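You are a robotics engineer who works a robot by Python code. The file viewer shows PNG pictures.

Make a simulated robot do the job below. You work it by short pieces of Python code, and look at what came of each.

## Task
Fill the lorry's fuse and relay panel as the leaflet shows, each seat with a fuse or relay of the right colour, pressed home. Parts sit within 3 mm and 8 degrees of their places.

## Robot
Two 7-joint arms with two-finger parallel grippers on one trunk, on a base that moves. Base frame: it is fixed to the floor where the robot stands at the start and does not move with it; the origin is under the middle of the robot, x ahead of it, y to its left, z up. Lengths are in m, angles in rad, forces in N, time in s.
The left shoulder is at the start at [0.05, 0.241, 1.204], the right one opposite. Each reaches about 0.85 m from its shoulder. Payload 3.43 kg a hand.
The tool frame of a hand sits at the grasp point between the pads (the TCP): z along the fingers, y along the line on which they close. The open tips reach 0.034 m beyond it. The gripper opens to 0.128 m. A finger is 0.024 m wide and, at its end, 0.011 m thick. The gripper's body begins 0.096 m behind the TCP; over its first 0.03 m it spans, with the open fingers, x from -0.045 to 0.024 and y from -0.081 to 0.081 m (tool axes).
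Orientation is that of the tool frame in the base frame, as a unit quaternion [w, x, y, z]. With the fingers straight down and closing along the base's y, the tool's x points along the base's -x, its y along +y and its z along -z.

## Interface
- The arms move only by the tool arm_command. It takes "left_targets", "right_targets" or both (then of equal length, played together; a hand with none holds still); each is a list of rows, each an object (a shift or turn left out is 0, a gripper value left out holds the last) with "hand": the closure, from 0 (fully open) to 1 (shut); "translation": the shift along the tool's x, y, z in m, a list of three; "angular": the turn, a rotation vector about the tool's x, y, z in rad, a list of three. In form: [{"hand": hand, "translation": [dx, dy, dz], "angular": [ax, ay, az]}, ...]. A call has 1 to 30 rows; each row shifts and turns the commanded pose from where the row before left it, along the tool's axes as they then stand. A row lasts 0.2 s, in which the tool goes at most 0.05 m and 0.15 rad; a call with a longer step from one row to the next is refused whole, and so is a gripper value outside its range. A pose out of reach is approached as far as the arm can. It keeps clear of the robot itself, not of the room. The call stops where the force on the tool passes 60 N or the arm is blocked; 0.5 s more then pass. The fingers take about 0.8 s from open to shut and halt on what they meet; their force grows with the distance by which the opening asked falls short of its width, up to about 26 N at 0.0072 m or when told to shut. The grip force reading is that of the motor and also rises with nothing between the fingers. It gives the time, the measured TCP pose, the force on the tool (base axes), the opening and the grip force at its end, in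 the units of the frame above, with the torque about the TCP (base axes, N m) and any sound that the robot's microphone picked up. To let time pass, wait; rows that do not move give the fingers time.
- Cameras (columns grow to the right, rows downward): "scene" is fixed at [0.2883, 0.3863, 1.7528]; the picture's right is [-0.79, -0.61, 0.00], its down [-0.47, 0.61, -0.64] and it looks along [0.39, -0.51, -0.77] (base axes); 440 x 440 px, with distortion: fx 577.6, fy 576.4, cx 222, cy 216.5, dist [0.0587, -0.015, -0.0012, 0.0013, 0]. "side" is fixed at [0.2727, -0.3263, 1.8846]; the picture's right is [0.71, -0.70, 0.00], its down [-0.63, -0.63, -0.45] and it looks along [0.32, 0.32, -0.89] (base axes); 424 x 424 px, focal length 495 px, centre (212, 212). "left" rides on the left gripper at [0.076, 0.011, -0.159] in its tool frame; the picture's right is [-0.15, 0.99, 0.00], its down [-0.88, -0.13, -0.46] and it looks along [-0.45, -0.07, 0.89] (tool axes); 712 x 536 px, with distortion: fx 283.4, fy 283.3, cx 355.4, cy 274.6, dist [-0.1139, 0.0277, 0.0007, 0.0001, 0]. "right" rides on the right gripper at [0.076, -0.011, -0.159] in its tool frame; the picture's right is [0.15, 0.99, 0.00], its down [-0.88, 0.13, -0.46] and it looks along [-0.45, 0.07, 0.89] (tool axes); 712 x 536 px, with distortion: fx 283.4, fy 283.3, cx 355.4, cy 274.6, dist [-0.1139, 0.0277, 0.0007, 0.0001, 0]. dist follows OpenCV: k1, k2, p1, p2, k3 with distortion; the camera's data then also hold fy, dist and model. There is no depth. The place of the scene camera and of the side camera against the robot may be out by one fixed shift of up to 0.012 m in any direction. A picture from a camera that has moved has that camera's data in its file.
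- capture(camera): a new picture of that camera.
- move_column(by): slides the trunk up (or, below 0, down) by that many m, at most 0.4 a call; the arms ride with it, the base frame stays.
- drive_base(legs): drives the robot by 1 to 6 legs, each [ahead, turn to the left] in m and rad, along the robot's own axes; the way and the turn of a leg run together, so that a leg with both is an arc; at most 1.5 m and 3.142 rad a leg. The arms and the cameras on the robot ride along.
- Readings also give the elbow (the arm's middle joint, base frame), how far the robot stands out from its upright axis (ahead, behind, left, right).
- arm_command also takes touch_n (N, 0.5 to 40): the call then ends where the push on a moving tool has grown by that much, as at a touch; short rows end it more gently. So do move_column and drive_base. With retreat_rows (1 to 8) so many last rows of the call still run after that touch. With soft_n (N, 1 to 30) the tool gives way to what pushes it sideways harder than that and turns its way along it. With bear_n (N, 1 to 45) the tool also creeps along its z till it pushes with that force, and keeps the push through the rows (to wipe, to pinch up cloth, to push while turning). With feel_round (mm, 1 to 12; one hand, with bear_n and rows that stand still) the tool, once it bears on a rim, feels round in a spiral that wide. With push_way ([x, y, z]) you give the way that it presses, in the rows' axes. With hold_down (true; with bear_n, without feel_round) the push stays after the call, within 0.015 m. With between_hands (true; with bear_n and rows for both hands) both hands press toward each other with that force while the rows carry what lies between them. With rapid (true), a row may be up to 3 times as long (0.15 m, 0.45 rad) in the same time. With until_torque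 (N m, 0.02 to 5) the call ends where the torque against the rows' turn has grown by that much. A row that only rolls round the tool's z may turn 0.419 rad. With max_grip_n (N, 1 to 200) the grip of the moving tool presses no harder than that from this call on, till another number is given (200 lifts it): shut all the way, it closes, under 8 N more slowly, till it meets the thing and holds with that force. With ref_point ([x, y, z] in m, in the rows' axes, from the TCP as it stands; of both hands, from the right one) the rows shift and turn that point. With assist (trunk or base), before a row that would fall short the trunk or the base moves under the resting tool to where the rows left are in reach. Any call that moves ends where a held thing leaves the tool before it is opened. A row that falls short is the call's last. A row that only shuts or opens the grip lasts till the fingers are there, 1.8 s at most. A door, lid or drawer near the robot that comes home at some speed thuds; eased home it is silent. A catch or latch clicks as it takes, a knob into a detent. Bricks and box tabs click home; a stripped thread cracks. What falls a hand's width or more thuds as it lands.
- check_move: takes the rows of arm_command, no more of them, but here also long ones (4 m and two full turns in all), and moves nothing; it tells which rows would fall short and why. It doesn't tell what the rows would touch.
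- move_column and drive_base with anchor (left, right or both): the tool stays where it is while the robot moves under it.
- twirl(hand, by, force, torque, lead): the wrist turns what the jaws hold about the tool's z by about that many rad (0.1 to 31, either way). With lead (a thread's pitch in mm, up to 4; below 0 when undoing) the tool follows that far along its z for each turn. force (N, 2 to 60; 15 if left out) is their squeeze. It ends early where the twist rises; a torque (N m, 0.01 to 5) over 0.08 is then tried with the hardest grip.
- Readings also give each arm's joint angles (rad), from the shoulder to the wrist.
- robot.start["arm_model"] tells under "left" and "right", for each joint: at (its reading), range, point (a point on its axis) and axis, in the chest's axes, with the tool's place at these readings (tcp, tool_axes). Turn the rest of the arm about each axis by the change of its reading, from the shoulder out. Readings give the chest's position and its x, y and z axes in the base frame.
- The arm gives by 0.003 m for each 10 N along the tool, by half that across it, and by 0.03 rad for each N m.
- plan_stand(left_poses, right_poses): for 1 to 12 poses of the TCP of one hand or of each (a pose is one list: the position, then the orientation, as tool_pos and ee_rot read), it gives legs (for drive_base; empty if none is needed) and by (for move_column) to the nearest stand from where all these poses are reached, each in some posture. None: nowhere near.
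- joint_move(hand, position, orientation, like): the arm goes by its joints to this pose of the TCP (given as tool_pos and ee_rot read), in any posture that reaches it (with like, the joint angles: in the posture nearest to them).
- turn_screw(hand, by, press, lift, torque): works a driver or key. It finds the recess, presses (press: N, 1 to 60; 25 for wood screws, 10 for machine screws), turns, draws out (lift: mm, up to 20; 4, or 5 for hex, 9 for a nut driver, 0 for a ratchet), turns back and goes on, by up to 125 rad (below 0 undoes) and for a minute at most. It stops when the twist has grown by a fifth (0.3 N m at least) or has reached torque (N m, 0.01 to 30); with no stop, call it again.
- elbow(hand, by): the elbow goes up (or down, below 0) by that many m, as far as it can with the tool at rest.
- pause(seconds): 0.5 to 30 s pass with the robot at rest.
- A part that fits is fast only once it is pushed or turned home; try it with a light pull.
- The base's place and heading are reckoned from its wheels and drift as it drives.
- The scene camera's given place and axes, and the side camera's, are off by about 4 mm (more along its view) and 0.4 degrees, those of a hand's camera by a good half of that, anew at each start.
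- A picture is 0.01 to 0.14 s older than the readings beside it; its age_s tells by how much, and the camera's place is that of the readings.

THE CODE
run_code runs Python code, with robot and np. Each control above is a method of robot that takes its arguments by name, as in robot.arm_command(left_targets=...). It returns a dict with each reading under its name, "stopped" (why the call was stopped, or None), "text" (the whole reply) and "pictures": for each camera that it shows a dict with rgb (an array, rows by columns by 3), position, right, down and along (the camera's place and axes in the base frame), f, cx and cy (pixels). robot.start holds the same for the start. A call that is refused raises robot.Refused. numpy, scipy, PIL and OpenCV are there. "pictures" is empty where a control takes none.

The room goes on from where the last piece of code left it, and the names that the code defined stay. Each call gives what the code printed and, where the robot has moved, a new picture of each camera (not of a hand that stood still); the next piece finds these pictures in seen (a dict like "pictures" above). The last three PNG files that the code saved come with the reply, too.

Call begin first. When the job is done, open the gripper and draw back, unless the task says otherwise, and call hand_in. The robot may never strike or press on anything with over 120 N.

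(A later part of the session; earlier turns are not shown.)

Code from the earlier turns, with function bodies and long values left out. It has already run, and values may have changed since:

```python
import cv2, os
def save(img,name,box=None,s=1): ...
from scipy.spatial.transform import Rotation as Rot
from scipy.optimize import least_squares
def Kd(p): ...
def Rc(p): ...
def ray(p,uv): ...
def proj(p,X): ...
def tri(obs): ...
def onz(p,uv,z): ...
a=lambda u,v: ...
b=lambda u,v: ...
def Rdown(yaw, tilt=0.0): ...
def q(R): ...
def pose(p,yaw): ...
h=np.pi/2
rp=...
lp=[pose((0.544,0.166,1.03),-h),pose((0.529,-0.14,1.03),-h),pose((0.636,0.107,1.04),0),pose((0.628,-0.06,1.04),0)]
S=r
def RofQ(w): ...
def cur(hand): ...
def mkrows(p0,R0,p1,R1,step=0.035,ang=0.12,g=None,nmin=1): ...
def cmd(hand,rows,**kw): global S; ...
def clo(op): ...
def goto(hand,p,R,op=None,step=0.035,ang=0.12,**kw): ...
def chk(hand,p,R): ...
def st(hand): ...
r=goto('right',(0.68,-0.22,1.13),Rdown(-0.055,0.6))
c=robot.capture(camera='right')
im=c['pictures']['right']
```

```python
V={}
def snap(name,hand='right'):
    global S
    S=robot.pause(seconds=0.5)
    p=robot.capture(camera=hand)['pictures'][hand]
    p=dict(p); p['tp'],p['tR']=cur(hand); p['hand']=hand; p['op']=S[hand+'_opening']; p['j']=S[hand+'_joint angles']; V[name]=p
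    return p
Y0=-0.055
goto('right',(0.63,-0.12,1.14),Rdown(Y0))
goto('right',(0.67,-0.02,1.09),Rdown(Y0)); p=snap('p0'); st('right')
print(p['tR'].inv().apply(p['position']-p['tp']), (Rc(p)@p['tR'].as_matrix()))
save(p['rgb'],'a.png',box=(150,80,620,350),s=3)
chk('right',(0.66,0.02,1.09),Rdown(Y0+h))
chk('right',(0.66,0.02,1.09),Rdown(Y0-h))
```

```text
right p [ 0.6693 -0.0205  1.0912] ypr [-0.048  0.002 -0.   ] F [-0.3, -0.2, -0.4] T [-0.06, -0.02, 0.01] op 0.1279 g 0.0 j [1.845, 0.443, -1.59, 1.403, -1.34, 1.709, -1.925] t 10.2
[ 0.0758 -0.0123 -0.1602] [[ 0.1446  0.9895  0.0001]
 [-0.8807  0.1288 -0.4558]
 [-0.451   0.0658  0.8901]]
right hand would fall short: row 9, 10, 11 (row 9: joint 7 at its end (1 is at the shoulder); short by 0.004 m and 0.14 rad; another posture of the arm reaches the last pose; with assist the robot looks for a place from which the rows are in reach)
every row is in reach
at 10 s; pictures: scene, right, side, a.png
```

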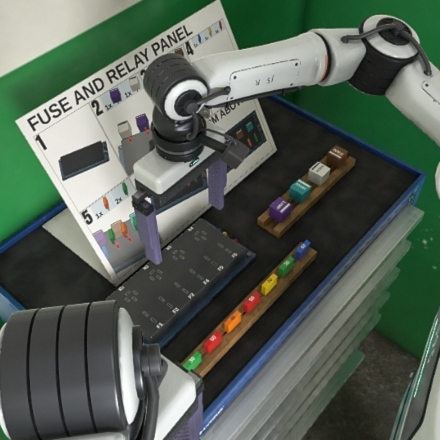

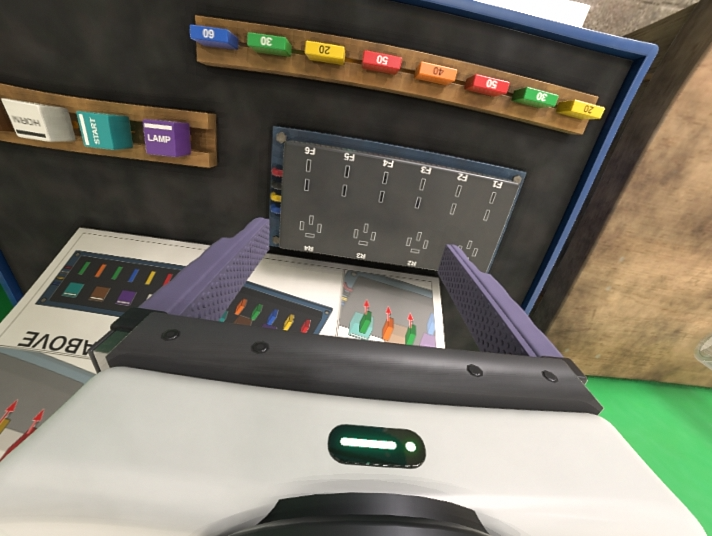

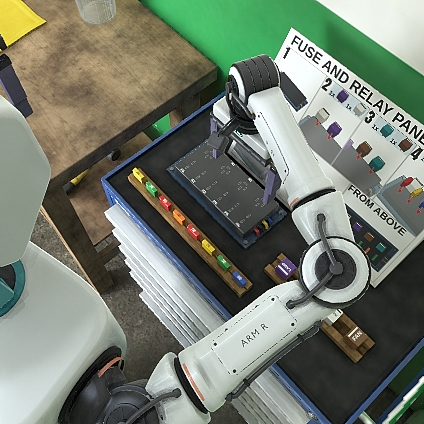

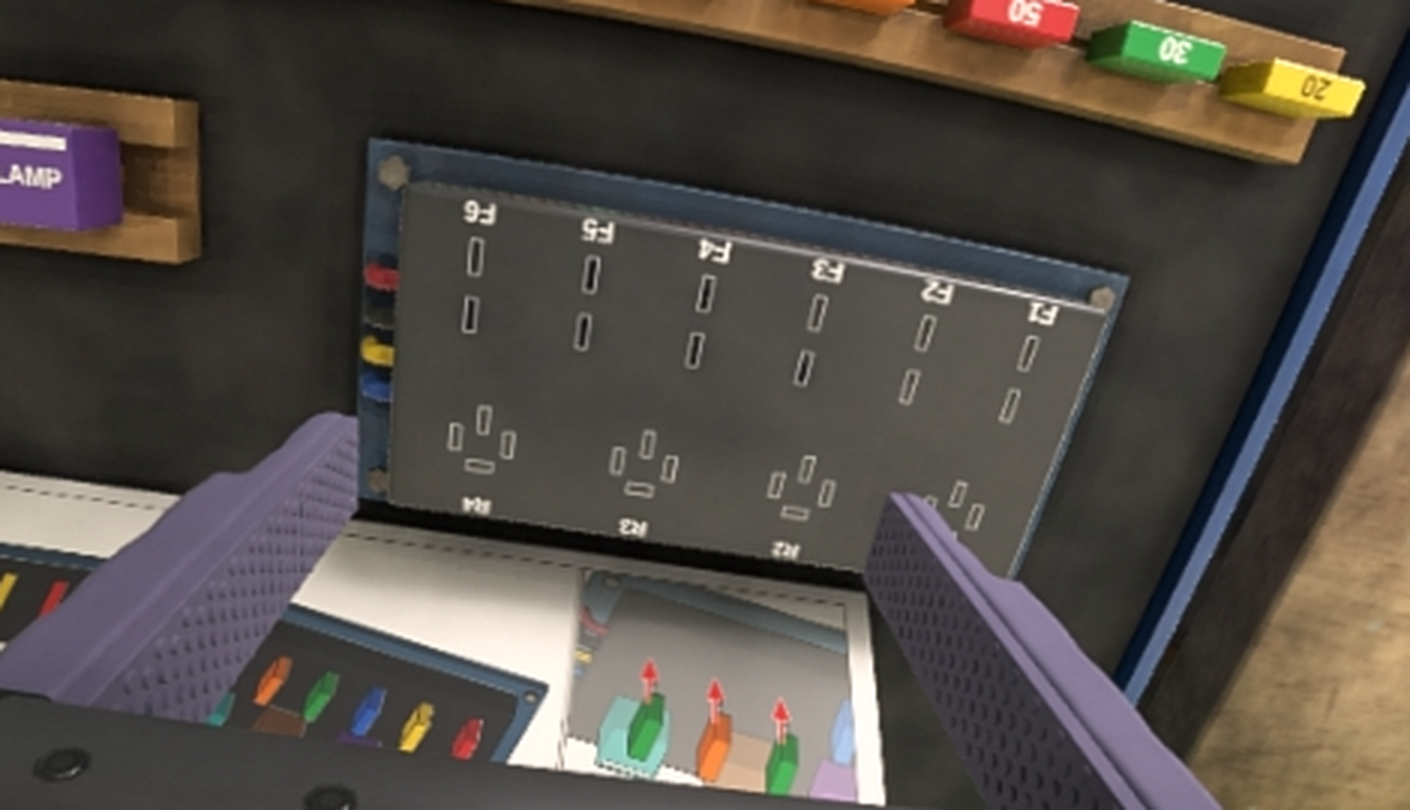

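```python
goto('right',(0.675,0.06,1.065),Rdown(Y0)); snap('p1'); st('right')
goto('right',(0.67,-0.03,1.065),Rdown(Y0)); snap('p2'); st('right')
goto('right',(0.66,0.02,1.14),Rdown(Y0)); snap('p3'); st('right')
goto('right',(0.645,0.06,1.085),Rdown(Y0-h)); snap('p4'); st('right')
goto('right',(0.645,-0.03,1.085),Rdown(Y0-h)); snap('p5'); st('right')
def rect(p,z,x0,x1,y0,y1,res=0.00025,yaw=0,org=(0,0)):
    # picture: up = +x, left = +y
    xs=np.arange(x1,x0,-res); ys=np.arange(y1,y0,-res)
    X,Y=np.meshgrid(xs,ys,indexing='ij')
    c,s=np.cos(yaw),np.sin(yaw)
    W=np.stack([org[0]+c*X-s*Y,org[1]+s*X+c*Y,np.full_like(X,z)],-1)
    uv=proj(p,W).astype(np.float32)
    return cv2.remap(np.ascontiguousarray(p['rgb']),uv[...,0],uv[...,1],cv2.INTER_CUBIC)
ims=[rect(V[k],1.0,0.59,0.72,-0.11,0.15,0.0004) for k in ['p0','p1','p2','p3','p4','p5']]
save(np.vstack([np.hstack(ims[i:i+2]) for i in (0,2,4)]),'a.png')
```

```text
right p [0.6765 0.0597 1.0648] ypr [-0.058   0.0019 -0.0021] F [0.4, -0.5, 0.1] T [0.0, -0.03, -0.03] op 0.1279 g 0.0 j [1.787, 0.194, -1.606, 1.169, -1.375, 1.663, -1.909] t 11.8
right p [ 0.6692 -0.0321  1.0624] ypr [-0.058   0.0001  0.002 ] F [0.3, -0.5, 0.3] T [0.04, -0.04, 0.05] op 0.1279 g 0.0 j [1.815, 0.485, -1.625, 1.456, -1.363, 1.656, -1.916] t 13.3
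right p [0.6619 0.0234 1.143 ] ypr [-0.05  0.    0.  ] F [-0.3, -0.1, -0.3] T [-0.03, 0.0, 0.01] op 0.1279 g 0.1 j [1.923, 0.286, -1.552, 1.232, -1.286, 1.791, -1.916] t 14.8
right p [0.6443 0.0587 1.0832] ypr [-1.6245  0.0015  0.0014] F [-0.1, -0.4, 0.0] T [0.01, -0.02, -0.02] op 0.1279 g 0.0 j [1.911, 0.23, -1.709, 1.311, -1.236, 1.6, -0.258] t 18.6
right p [ 0.6447 -0.0288  1.0856] ypr [-1.626   0.0028 -0.0001] F [0.1, -0.7, -0.3] T [0.0, 0.04, 0.0] op 0.1279 g 0.1 j [1.946, 0.499, -1.73, 1.543, -1.243, 1.604, -0.3] t 20.1
at 20 s; pictures: scene, right, side, a.png
```

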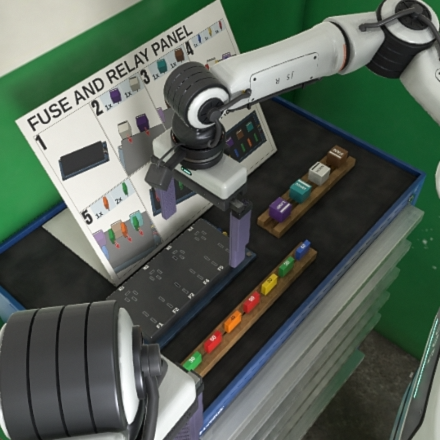

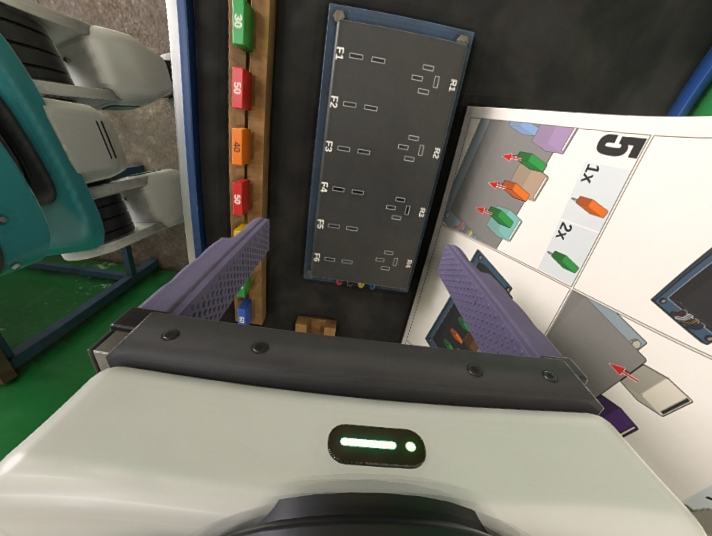

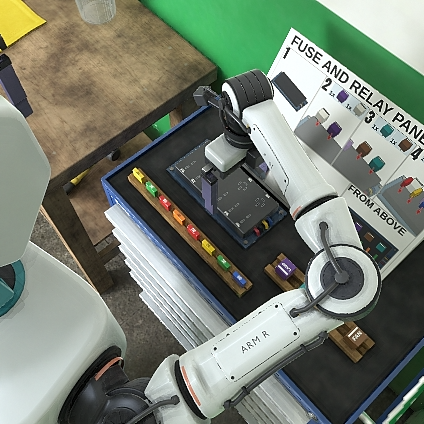

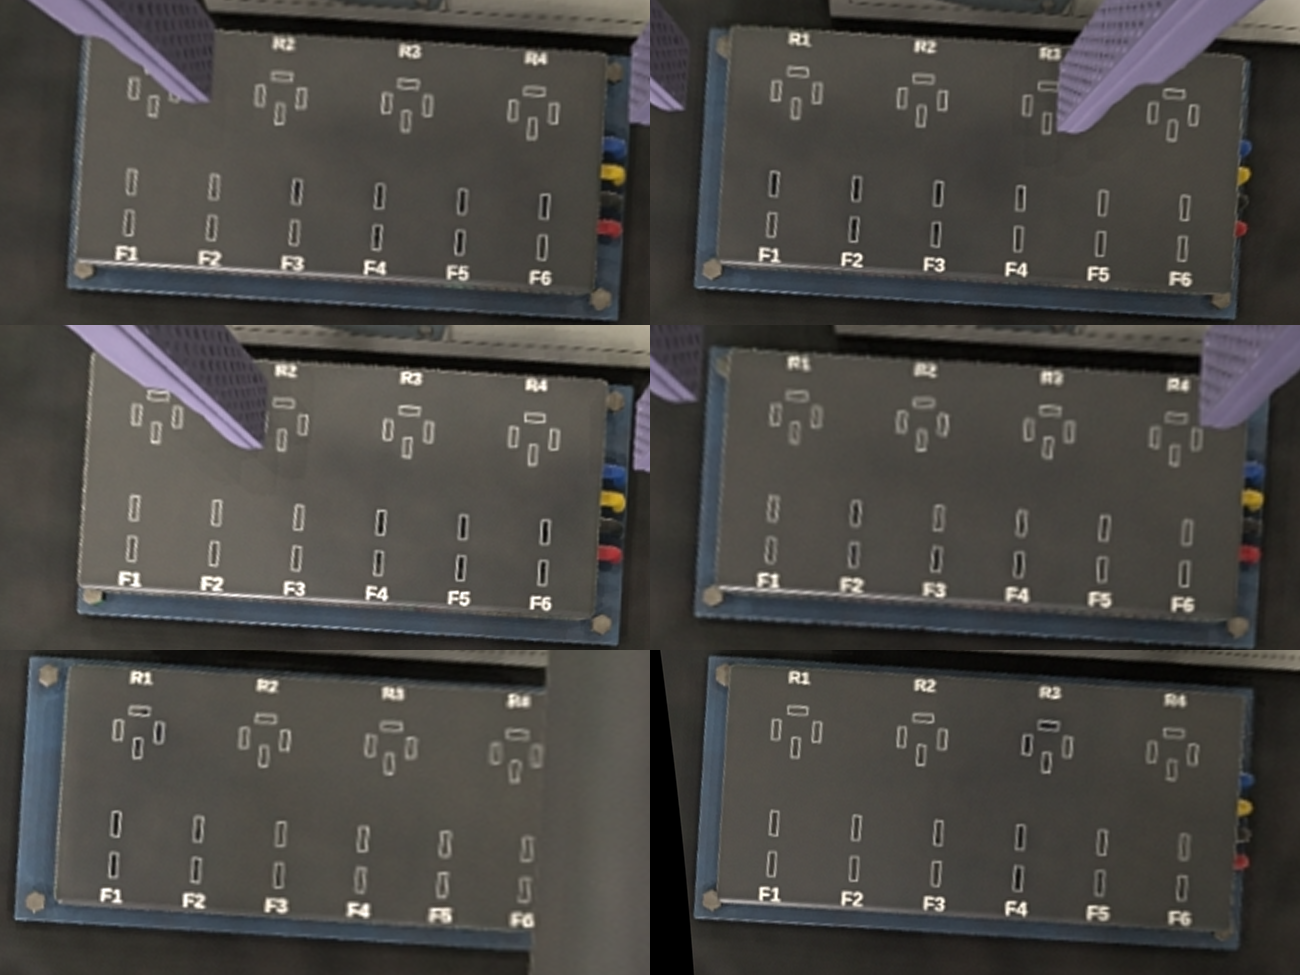

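```python
goto('right',(0.625,0.0,1.10),Rdown(Y0-h))
goto('right',(0.625,0.055,1.085),Rdown(Y0-np.pi+0.01)); snap('p6'); st('right')
goto('right',(0.625,-0.02,1.085),Rdown(Y0-np.pi+0.01)); snap('p7'); st('right')
# rough: F1 near-slot, F6 near-slot, R1 top, from the rectified pictures
def fromrect(k,u,v,z=1.0): return proj(V[k],np.array([0.72-v*0.0004,0.15-u*0.0004,z]))
o=[(V['p0'],fromrect('p0',128,222)),(V['p1'],fromrect('p1',771-650,225)),(V['p2'],fromrect('p2',131,548-325)),(V['p4'],fromrect('p4',113,865-650)),(V['p5'],fromrect('p5',771-650,864-650))]
print(tri(o))
o=[(V['p0'],fromrect('p0',542,246)),(V['p1'],fromrect('p1',1182-650,248)),(V['p2'],fromrect('p2',542,572-325)),(V['p4'],fromrect('p4',524,889-650)),(V['p5'],fromrect('p5',1181-650,888-650))]
print(tri(o))
ims=[rect(V[k],1.008,0.59,0.72,-0.11,0.15,0.0004) for k in ['p0','p1','p2','p3','p4','p5','p6','p7']]
save(np.vstack([np.hstack(ims[i:i+2]) for i in (0,2,4,6)]),'a.png')
```

```text
right p [0.6268 0.053  1.0864] ypr [ 3.0936  0.0079 -0.0062] F [-0.4, 0.1, 0.1] T [-0.02, 0.0, 0.04] op 0.1279 g 0.1 j [2.058, 0.237, -1.89, 1.412, -1.077, 1.466, 1.316] t 24.7
right p [ 0.6247 -0.0197  1.0849] ypr [3.0936 0.0001 0.004 ] F [-0.3, 0.5, 0.4] T [0.01, -0.01, 0.0] op 0.1279 g 0.0 j [2.094, 0.461, -1.913, 1.607, -1.108, 1.473, 1.285] t 26.2
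(array([0.633 , 0.104 , 0.9893]), [0.0003217365299268087, 0.0014975997992120087, 0.0004318556390904895, 0.0010007212404867666, 0.0011797620573719668])
(array([ 0.6231, -0.0686,  0.9879]), [0.00012185090118403487, 0.0012149030157122178, 0.0004501723633373851, 0.0008664828633323698, 0.0011820135032138991])
at 26 s; pictures: scene, right, side, a.png
```

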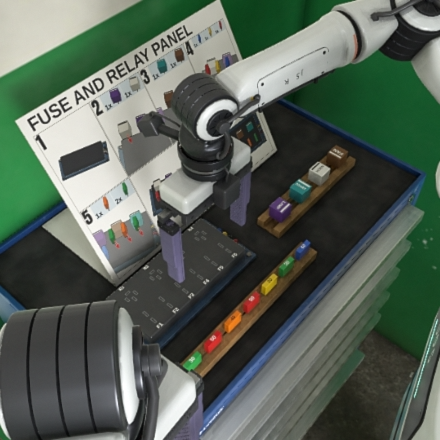

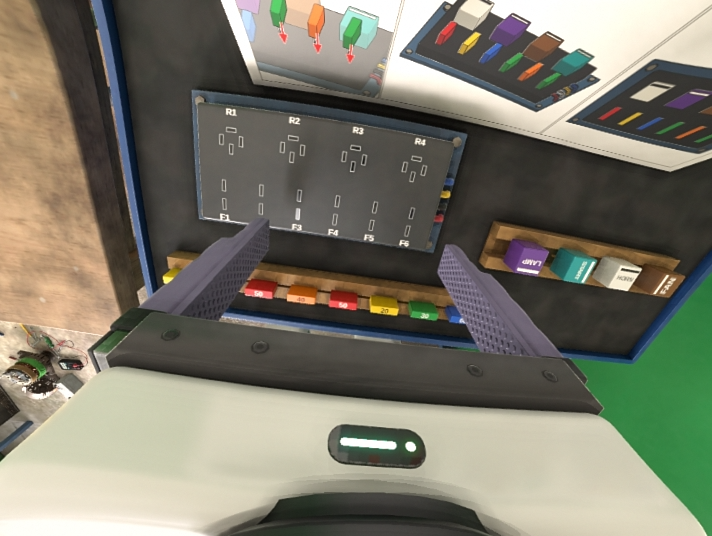

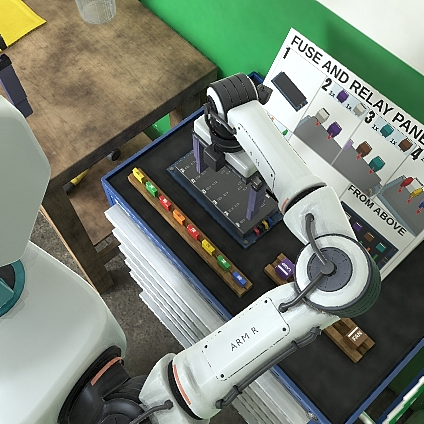

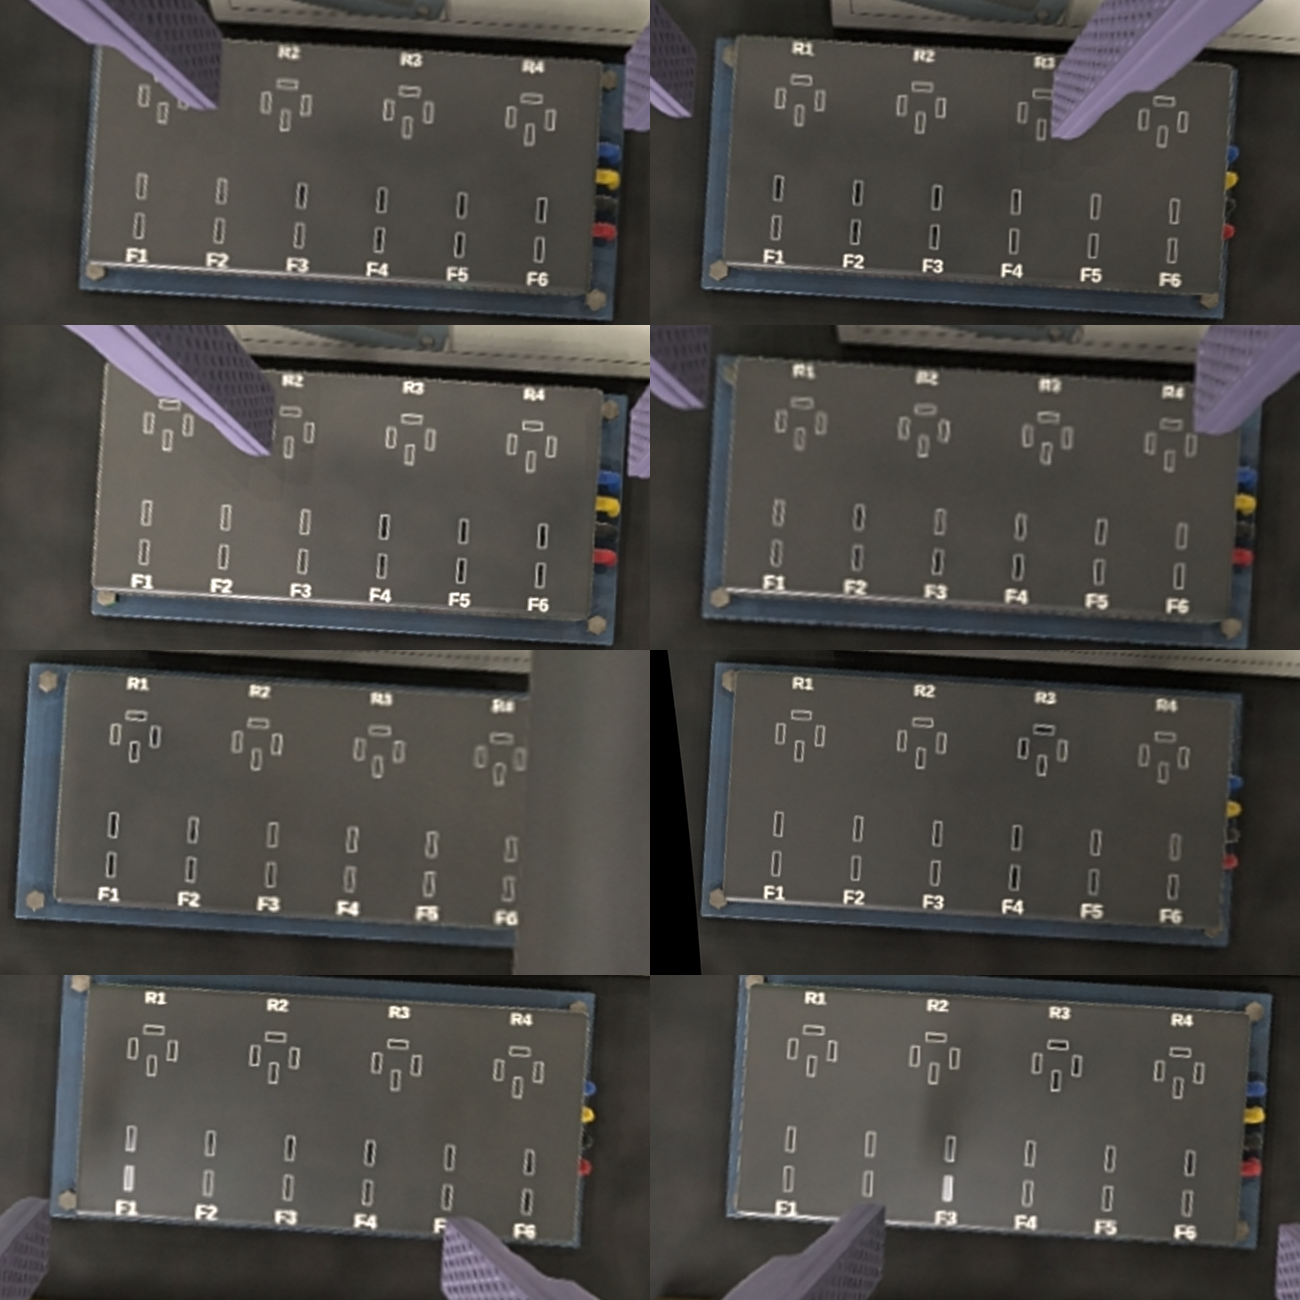

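```python
from scipy.ndimage import gaussian_filter, map_coordinates
# panel frame: origin mid of the fuse row
PAN=dict(x=0.6365,y=0.017,z=0.989,yaw=-0.057,pf=0.0346,df=0.0086,pr=0.053,xr=0.049,dr=0.0084,dr2=0.0084,dr3=0.0084)
def slots(Q):
    L=[];T=[]
    for i in range(6):
        for s in(-1,1): L.append((s*Q['df'],(2.5-i)*Q['pf'])); T.append('f')
    for i in range(4):
        y=(1.5-i)*Q['pr']
        L+= [(Q['xr']+Q['dr2'],y),(Q['xr']-Q['dr3'],y),(Q['xr'],y+Q['dr']),(Q['xr'],y-Q['dr'])]; T+=['h','v','v','v']
    L=np.array(L);c,s=np.cos(Q['yaw']),np.sin(Q['yaw'])
    return np.stack([Q['x']+c*L[:,0]-s*L[:,1],Q['y']+s*L[:,0]+c*L[:,1],np.full(len(L),Q['z'])],1),T
RES=0.0001
def templ(a,b,n=160,sig=4.5):
    t=np.zeros((n,n)); c=(n-1)/2
    i,j=np.mgrid[:n,:n]; di=np.abs(i-c)*RES-a/2; dj=np.abs(j-c)*RES-b/2
    d=np.where((di>0)&(dj>0),np.hypot(di,dj),np.maximum(di,dj))
    return np.exp(-(d/RES)**2/2/sig**2).astype(np.float32)
TT={'f':templ(0.0104,0.0034),'v':templ(0.0086,0.0034),'h':templ(0.0034,0.0086)}
def detect(p,Q,w=0.004):
    X,T=slots(Q); out=[]
    for k,(x,t) in enumerate(zip(X,T)):
        e=0.008+w
        im=rect(p,Q['z'],-e+RES/2,e-RES/2+1e-9,-e+RES/2,e-RES/2+1e-9,RES,Q['yaw'],x[:2]).astype(np.float32).mean(2)
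        med=np.median(im); im=np.maximum(im,med)
        m=cv2.matchTemplate(im,TT[t],cv2.TM_CCOEFF_NORMED)
        i,j=np.unravel_index(m.argmax(),m.shape)
        dx=e-RES/2-(i+79.5)*RES; dy=e-RES/2-(j+79.5)*RES
        c,s=np.cos(Q['yaw']),np.sin(Q['yaw'])
        W=x+np.array([c*dx-s*dy,s*dx+c*dy,0])
        out.append((k,proj(p,W),float(m.max()),dx,dy))
    return out
D={k:detect(V[k],PAN) for k in V}
for k in D:
    g=[d for d in D[k] if d[2]>0.6]
    print(k,len(g),np.round([d[2] for d in D[k]],2)); print('   ',np.median([d[3:] for d in g],0)*1000)
save(rect(V['p1'],0.989,0.62,0.71,0.02,0.12,0.0001),'a.png')
```

```text
p0 26 [0.94 0.91 0.94 0.92 0.93 0.94 0.94 0.95 0.93 0.95 0.94 0.94 0.31 0.63 0.71 0.28 0.67 0.67 0.75 0.77 0.79 0.67 0.76 0.71 0.78 0.76 0.73 0.7 ]
    [-0.55  0.3 ]
p1 24 [0.93 0.94 0.93 0.93 0.92 0.94 0.93 0.93 0.95 0.92 0.91 0.91 0.78 0.63 0.77 0.73 0.76 0.75 0.71 0.72 0.33 0.32 0.73 0.17 0.55 0.72 0.77 0.76]
    [-1.3   0.05]
p2 25 [0.95 0.92 0.91 0.92 0.93 0.92 0.93 0.95 0.95 0.94 0.95 0.94 0.35 0.67 0.76 0.45 0.81 0.77 0.14 0.69 0.78 0.66 0.79 0.7  0.74 0.67 0.69 0.75]
    [-0.6  0.3]
p3 28 [0.91 0.9  0.91 0.92 0.92 0.89 0.94 0.91 0.91 0.92 0.95 0.9  0.73 0.62 0.78 0.69 0.68 0.66 0.74 0.74 0.76 0.71 0.7  0.67 0.72 0.67 0.68 0.6 ]
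    [-1.5   1.55]
p4 28 [0.93 0.95 0.92 0.94 0.92 0.9  0.9  0.92 0.88 0.9  0.85 0.86 0.74 0.69 0.76 0.76 0.72 0.71 0.74 0.78 0.75 0.7  0.76 0.7  0.82 0.74 0.65 0.66]
    [ 0.6 -0.3]
p5 28 [0.92 0.92 0.92 0.92 0.94 0.91 0.95 0.94 0.94 0.94 0.92 0.89 0.72 0.69 0.74 0.76 0.76 0.73 0.73 0.73 0.77 0.71 0.78 0.72 0.71 0.65 0.75 0.79]
    [1.1 0.7]
p6 28 [0.69 0.82 0.9  0.93 0.93 0.93 0.93 0.94 0.93 0.94 0.94 0.92 0.74 0.71 0.77 0.76 0.79 0.72 0.78 0.75 0.76 0.67 0.79 0.77 0.78 0.73 0.72 0.76]
    [ 0.5 -1.8]
p7 28 [0.93 0.9  0.91 0.92 0.67 0.84 0.95 0.94 0.94 0.94 0.94 0.95 0.76 0.74 0.73 0.72 0.74 0.66 0.81 0.75 0.8  0.72 0.69 0.77 0.8  0.71 0.73 0.73]
    [ 0.1 -0.4]
at 26 s; pictures: a.png
```

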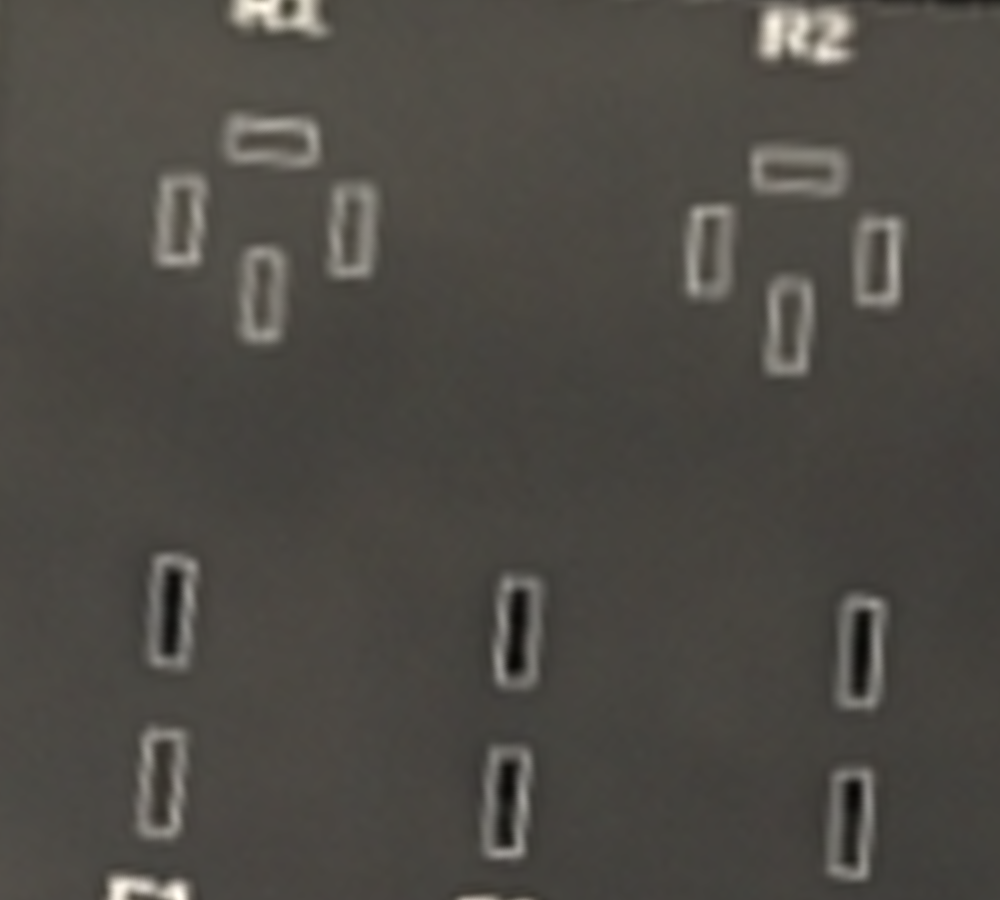

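```python
TT={'f':templ(0.0104,0.0034),'v':templ(0.0086,0.0036),'h':templ(0.0036,0.0086)}
def corr(p,m,e=None):
    # m: mount correction (rotvec, shift) in camera axes; e: per view error in base axes
    R=Rc(p).T; o=np.array(p['position'])+R@m[3:6]; R=R@Rot.from_rotvec(m[:3]).as_matrix()
    if e is not None:
        E=Rot.from_rotvec(e[:3]).as_matrix(); o=p['tp']+E@(o-p['tp'])+e[3:]; R=E@R
    n=dict(p); n['position']=o; n['right'],n['down'],n['along']=R.T
    return n
keys=list(PAN); names=[k for k in V if k in D]
def fit(names,perview,sp=0.0004,sr=0.002):
    def res(x):
        m=x[:6];Q=dict(zip(keys,x[6:6+len(keys)]));X,_=slots(Q);r=[]
        for n,k in enumerate(names):
            e=x[6+len(keys)+6*n:12+len(keys)+6*n] if perview else None
            p=corr(V[k],m,e); g=[d for d in D[k] if d[2]>0.64]
            r.append(((proj(p,X[[d[0] for d in g]])-np.array([d[1] for d in g]))/0.2).ravel())
            if perview: r.append(np.r_[e[:3]/sr,e[3:]/sp])
        r.append(np.r_[m[:3]/0.005,m[3:]/0.003])
        return np.concatenate(r)
    x0=np.r_[np.zeros(6),[PAN[k] for k in keys],np.zeros(6*len(names) if perview else 0)]
    s=least_squares(res,x0,x_scale=0.001,loss='soft_l1')
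    cov=np.linalg.inv(s.jac.T@s.jac)
    print('rms px',0.2*np.sqrt(np.mean(s.fun**2)),'mount',s.x[:6]*1000,'sd',np.sqrt(np.diag(cov))[:10]*1000)
    print({k:round(v,5) for k,v in zip(keys,s.x[6:])})
    if perview: print(s.x[6+len(keys):].reshape(-1,6)*1000)
    return s.x
x=fit(names,False); x=fit(names,True)
for k in names:
    p=V[k]; print(k,p['tR'].inv().apply(p['position']-p['tp'])*1000, (Rot.from_matrix(Rc(V['p0'])@V['p0']['tR'].as_matrix()).inv()*Rot.from_matrix(Rc(p)@p['tR'].as_matrix())).as_rotvec()*1000)
```

```text
rms px 0.4469660702211961 mount [-1.8139 -4.5933 -5.3026  0.5903 -0.7948  2.7364] sd [0.7274 1.2145 0.6867 0.3431 1.7826 3.5109 0.0336 0.0368 3.9372 0.7164]
{'x': np.float64(0.63654), 'y': np.float64(0.01648), 'z': np.float64(0.98786), 'yaw': np.float64(-0.05568), 'pf': np.float64(0.03425), 'df': np.float64(0.00852), 'pr': np.float64(0.05239), 'xr': np.float64(0.04733), 'dr': np.float64(0.00847), 'dr2': np.float64(0.00848), 'dr3': np.float64(0.00695)}
rms px 0.09637625974011621 mount [-4.0214 -1.4737 -2.7369 -0.3708 -0.0369  0.1259] sd [1.5389 1.9898 3.3337 0.4372 1.4333 2.6836 0.2002 0.2441 3.2235 3.6563]
{'x': np.float64(0.63653), 'y': np.float64(0.01661), 'z': np.float64(0.99117), 'yaw': np.float64(-0.05706), 'pf': np.float64(0.03421), 'df': np.float64(0.00851), 'pr': np.float64(0.05233), 'xr': np.float64(0.0473), 'dr': np.float64(0.00846), 'dr2': np.float64(0.00844), 'dr3': np.float64(0.00697)}
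[[ 0.4007  0.0297 -0.2277 -0.206   0.5802 -0.3362]
 [ 0.4118 -0.7641 -0.5885  0.4304 -0.0852 -0.0684]
 [ 0.1728  0.1506 -0.4478  0.0142  0.5879  0.0069]
 [-1.6364 -0.1359 -0.7737  0.0473 -0.7962  0.5162]
 [-0.2777  0.2531  1.2318 -0.1073 -0.0457 -0.4226]
 [ 0.1035  0.3225 -0.3283 -0.4196 -0.0071  1.1609]
 [ 0.563   0.236   0.2733  0.0193  0.1503  0.276 ]
 [-1.3132 -0.5223  1.5096  0.2353 -0.4806 -0.5034]]
p0 [  75.8156  -12.3436 -160.2482] [0. 0. 0.]
p1 [  76.7853  -11.578  -159.0278] [-0.2614 -2.171   1.6101]
p2 [  75.282   -10.9614 -160.0179] [-1.3851  0.7966  1.9831]
p3 [  75.4554  -10.7839 -158.4   ] [ 1.7904 -0.1123  2.3557]
p4 [  76.778   -10.3057 -160.4031] [-1.8876 -1.8796  0.8523]
p5 [  75.7738   -8.8808 -158.3856] [-2.5296  0.3175  3.595 ]
p6 [  77.404   -12.1529 -159.125 ] [1.2808 2.2068 1.1872]
p7 [  76.8618  -10.6578 -160.5365] [-3.4769 -0.9495 -0.0522]
at 26 s; pictures: none, as the robot has not moved
```

```python
MNT=x[:6].copy(); PAN=dict(zip(keys,map(float,x[6:6+len(keys)])))
def snap(name,hand='right'):
    global S
    S=robot.pause(seconds=0.5)
    p=robot.capture(camera=hand)['pictures'][hand]
    p=dict(p); p['tp'],p['tR']=cur(hand); p['hand']=hand; p['op']=S[hand+'_opening']; p['j']=S[hand+'_joint angles']
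    if hand=='right': p=corr(p,MNT)
    V[name]=p
    return p
for k in names: V[k]=corr(V[k],MNT)
YP=PAN['yaw']
goto('right',(0.60,-0.28,1.075),Rdown(YP-np.pi+0.005)); snap('r0'); st('right')
goto('right',(0.60,-0.19,1.065),Rdown(YP-np.pi+0.005)); snap('r1'); st('right')
save(V['r0']['rgb'],'a.png',box=(180,130,520,300),s=4)
save(V['r1']['rgb'],'b.png',box=(260,130,600,300),s=4)
```

```text
right p [ 0.6015 -0.2793  1.0742] ypr [ 3.0956 -0.002   0.002 ] F [0.2, -0.6, -0.2] T [0.0, 0.0, -0.02] op 0.1279 g 0.0 j [2.279, 1.232, -2.051, 1.927, -1.295, 1.681, 0.895] t 28.7
right p [ 0.5996 -0.1898  1.0652] ypr [ 3.0816 -0.0042 -0.0059] F [0.2, 1.2, 0.5] T [0.0, -0.01, 0.0] op 0.1279 g 0.1 j [2.21, 1.0, -2.028, 1.95, -1.225, 1.538, 1.117] t 30.2
at 30 s; pictures: scene, right, side, a.png, b.png
```

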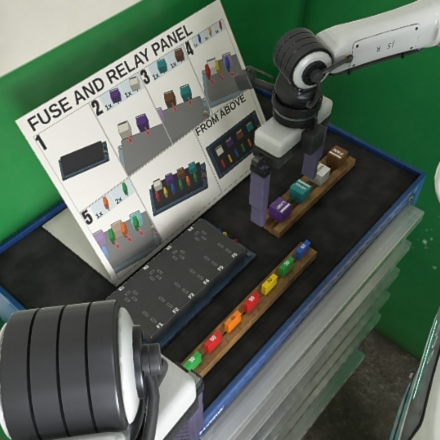

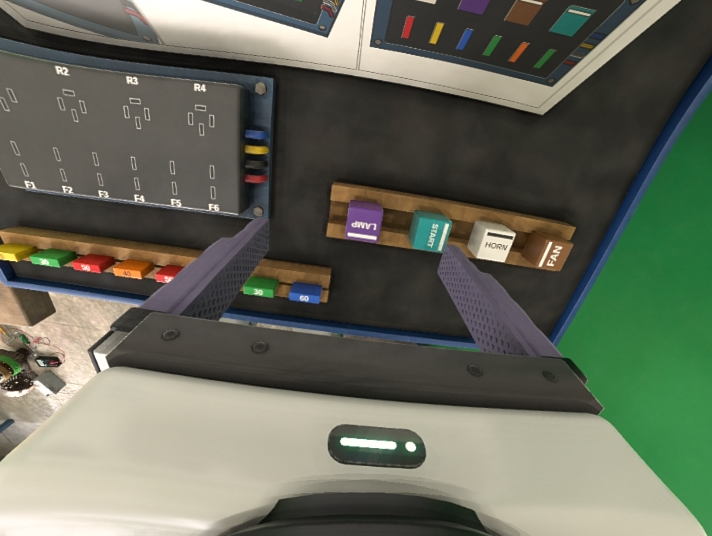

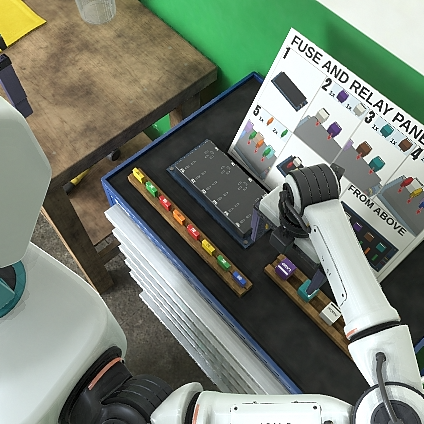

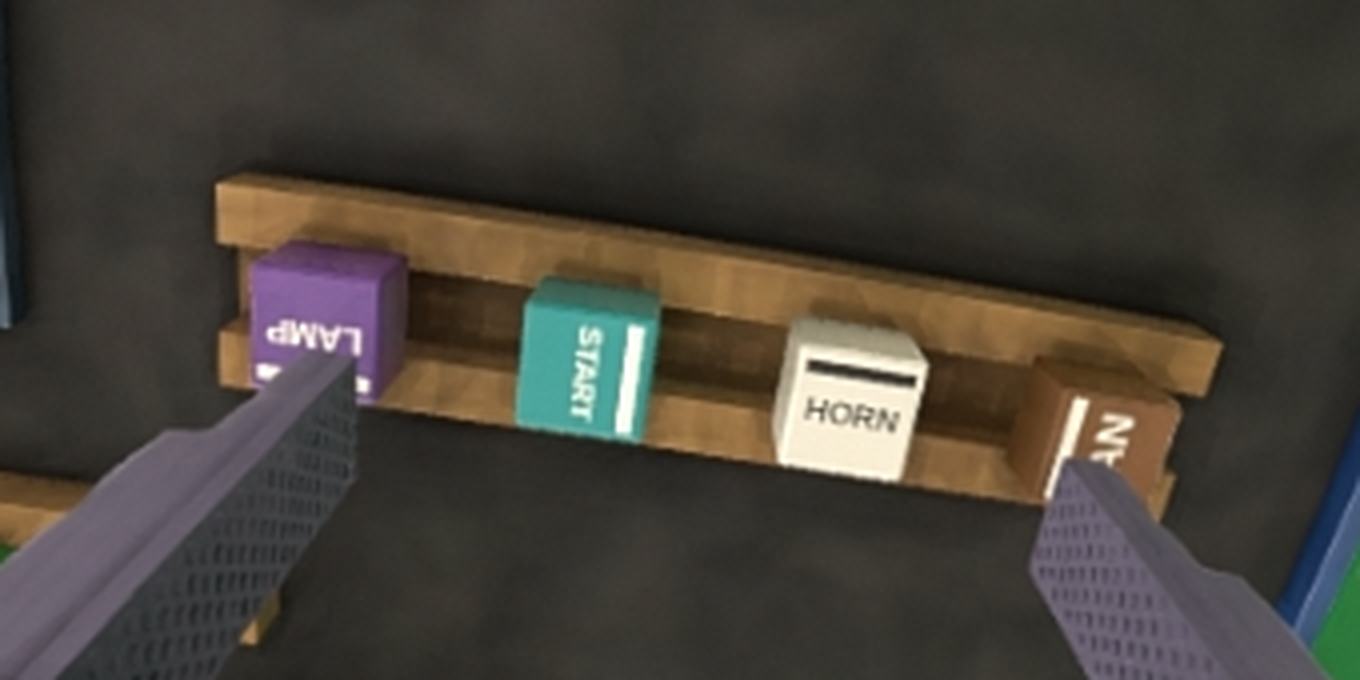

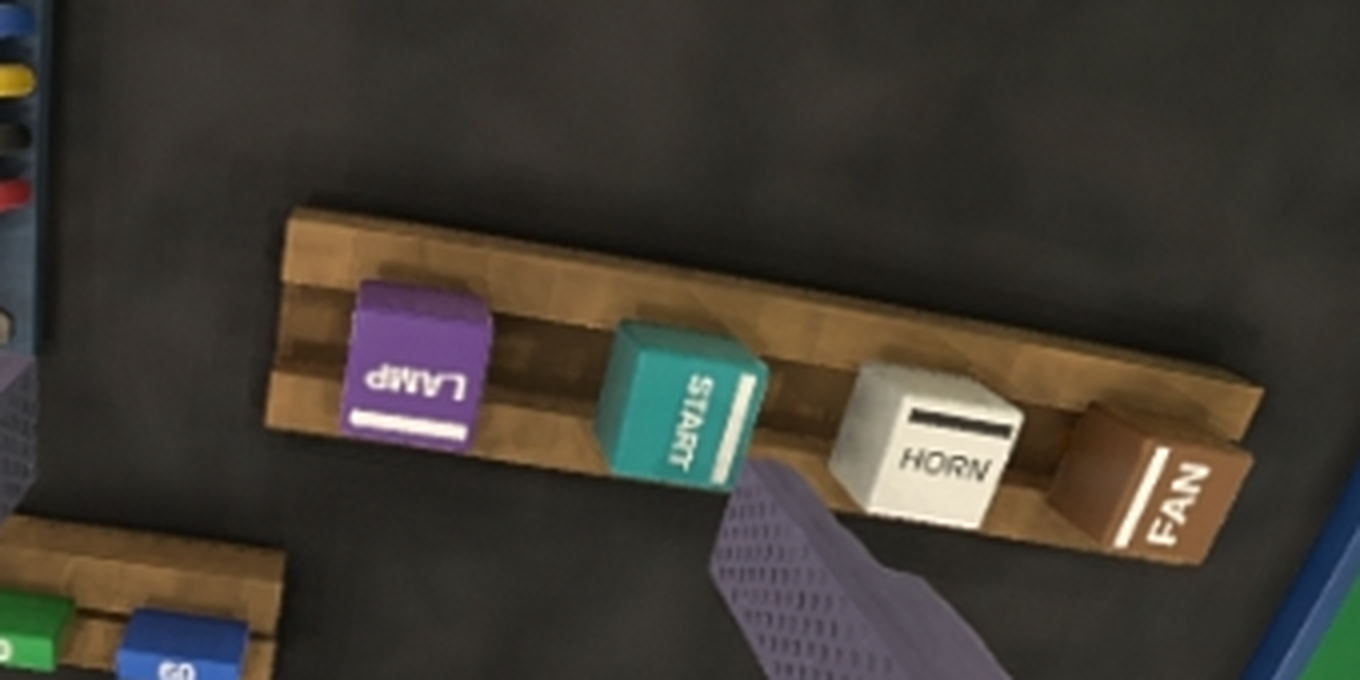

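```python
goto('right',(0.60,-0.25,1.075),Rdown(YP-h)); snap('r2'); st('right')
goto('right',(0.59,-0.34,1.075),Rdown(YP-h)); snap('r3'); st('right')
goto('right',(0.62,-0.32,1.075),Rdown(YP)); snap('r4'); st('right')
goto('right',(0.63,-0.21,1.075),Rdown(YP)); snap('r5'); st('right')
goto('right',(0.54,-0.11,1.075),Rdown(YP)); snap('f0'); st('right')
goto('right',(0.55,0.0,1.075),Rdown(YP)); snap('f1'); st('right')
goto('right',(0.555,0.11,1.075),Rdown(YP)); snap('f2'); st('right')
goto('right',(0.545,0.06,1.075),Rdown(YP-h)); snap('f3'); st('right')
goto('right',(0.54,-0.04,1.075),Rdown(YP-h)); snap('f4'); st('right')
goto('right',(0.535,-0.14,1.075),Rdown(YP-h)); snap('f5'); st('right')
save(np.vstack([V[k]['rgb'][160:280,150:580] for k in ['f0','f1','f2']]),'a.png',s=3)
save(np.hstack([V[k]['rgb'][0:330,270:430] for k in ['f3','f4','r2']]),'b.png',s=3)
```

```text
right p [ 0.5996 -0.2499  1.0754] ypr [-1.6232 -0.007   0.0044] F [0.5, 0.2, -0.4] T [0.02, -0.01, 0.02] op 0.1279 g 0.0 j [2.166, 1.178, -1.92, 1.95, -1.299, 1.682, -0.576] t 33.8
right p [ 0.5914 -0.3401  1.0751] ypr [-1.6232  0.0014 -0.0015] F [-0.4, 0.5, -1.2] T [0.02, 0.02, 0.0] op 0.1279 g 0.1 j [2.182, 1.41, -1.89, 1.911, -1.384, 1.808, -0.817] t 35.4
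right p [ 0.6183 -0.3206  1.0738] ypr [-0.062   0.004  -0.0001] F [-0.9, 0.0, 0.5] T [0.0, 0.04, -0.02] op 0.1279 g 0.1 j [2.105, 1.304, -1.861, 1.826, -1.377, 1.758, -2.365] t 39.0
right p [ 0.6299 -0.2109  1.0762] ypr [-0.054  -0.0039  0.0021] F [-0.2, 0.2, 0.3] T [-0.04, -0.02, 0.04] op 0.1279 g 0.0 j [2.11, 1.021, -1.906, 1.827, -1.274, 1.625, -2.124] t 40.7
right p [ 0.5427 -0.1082  1.0753] ypr [-0.056   0.0059 -0.0022] F [-0.1, 0.1, 0.7] T [-0.01, 0.02, 0.0] op 0.1279 g 0.0 j [2.108, 0.829, -1.824, 2.082, -1.182, 1.534, -1.691] t 42.4
right p [ 0.5472 -0.0004  1.0741] ypr [-0.056  -0.006   0.0002] F [0.1, 0.6, 0.6] T [-0.02, -0.02, 0.0] op 0.1279 g 0.1 j [2.075, 0.469, -1.806, 1.864, -1.147, 1.45, -1.574] t 44.1
right p [0.5559 0.1104 1.0758] ypr [-0.064   0.0021  0.0019] F [0.8, -0.1, 0.0] T [-0.03, 0.0, -0.03] op 0.1279 g 0.1 j [2.0, 0.117, -1.758, 1.497, -1.131, 1.477, -1.562] t 45.8
right p [0.5466 0.0592 1.0746] ypr [-1.6288  0.0015  0.0014] F [-0.7, 0.4, -0.8] T [-0.02, -0.02, 0.01] op 0.1279 g 0.0 j [2.227, 0.216, -1.998, 1.698, -0.941, 1.281, -0.073] t 49.4
right p [ 0.5409 -0.0388  1.0742] ypr [-1.6274  0.0028 -0.0001] F [0.8, -0.6, -0.9] T [0.0, 0.01, -0.05] op 0.1279 g 0.1 j [2.311, 0.518, -2.072, 1.972, -1.004, 1.279, -0.115] t 50.9
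right p [ 0.5341 -0.1417  1.0735] ypr [-1.6274 -0.0057  0.0002] F [-0.2, 0.5, 0.4] T [-0.02, 0.01, 0.01] op 0.1279 g 0.0 j [2.417, 0.864, -2.169, 2.154, -1.086, 1.388, -0.239] t 53.1
at 53 s; pictures: scene, right, side, a.png, b.png
```

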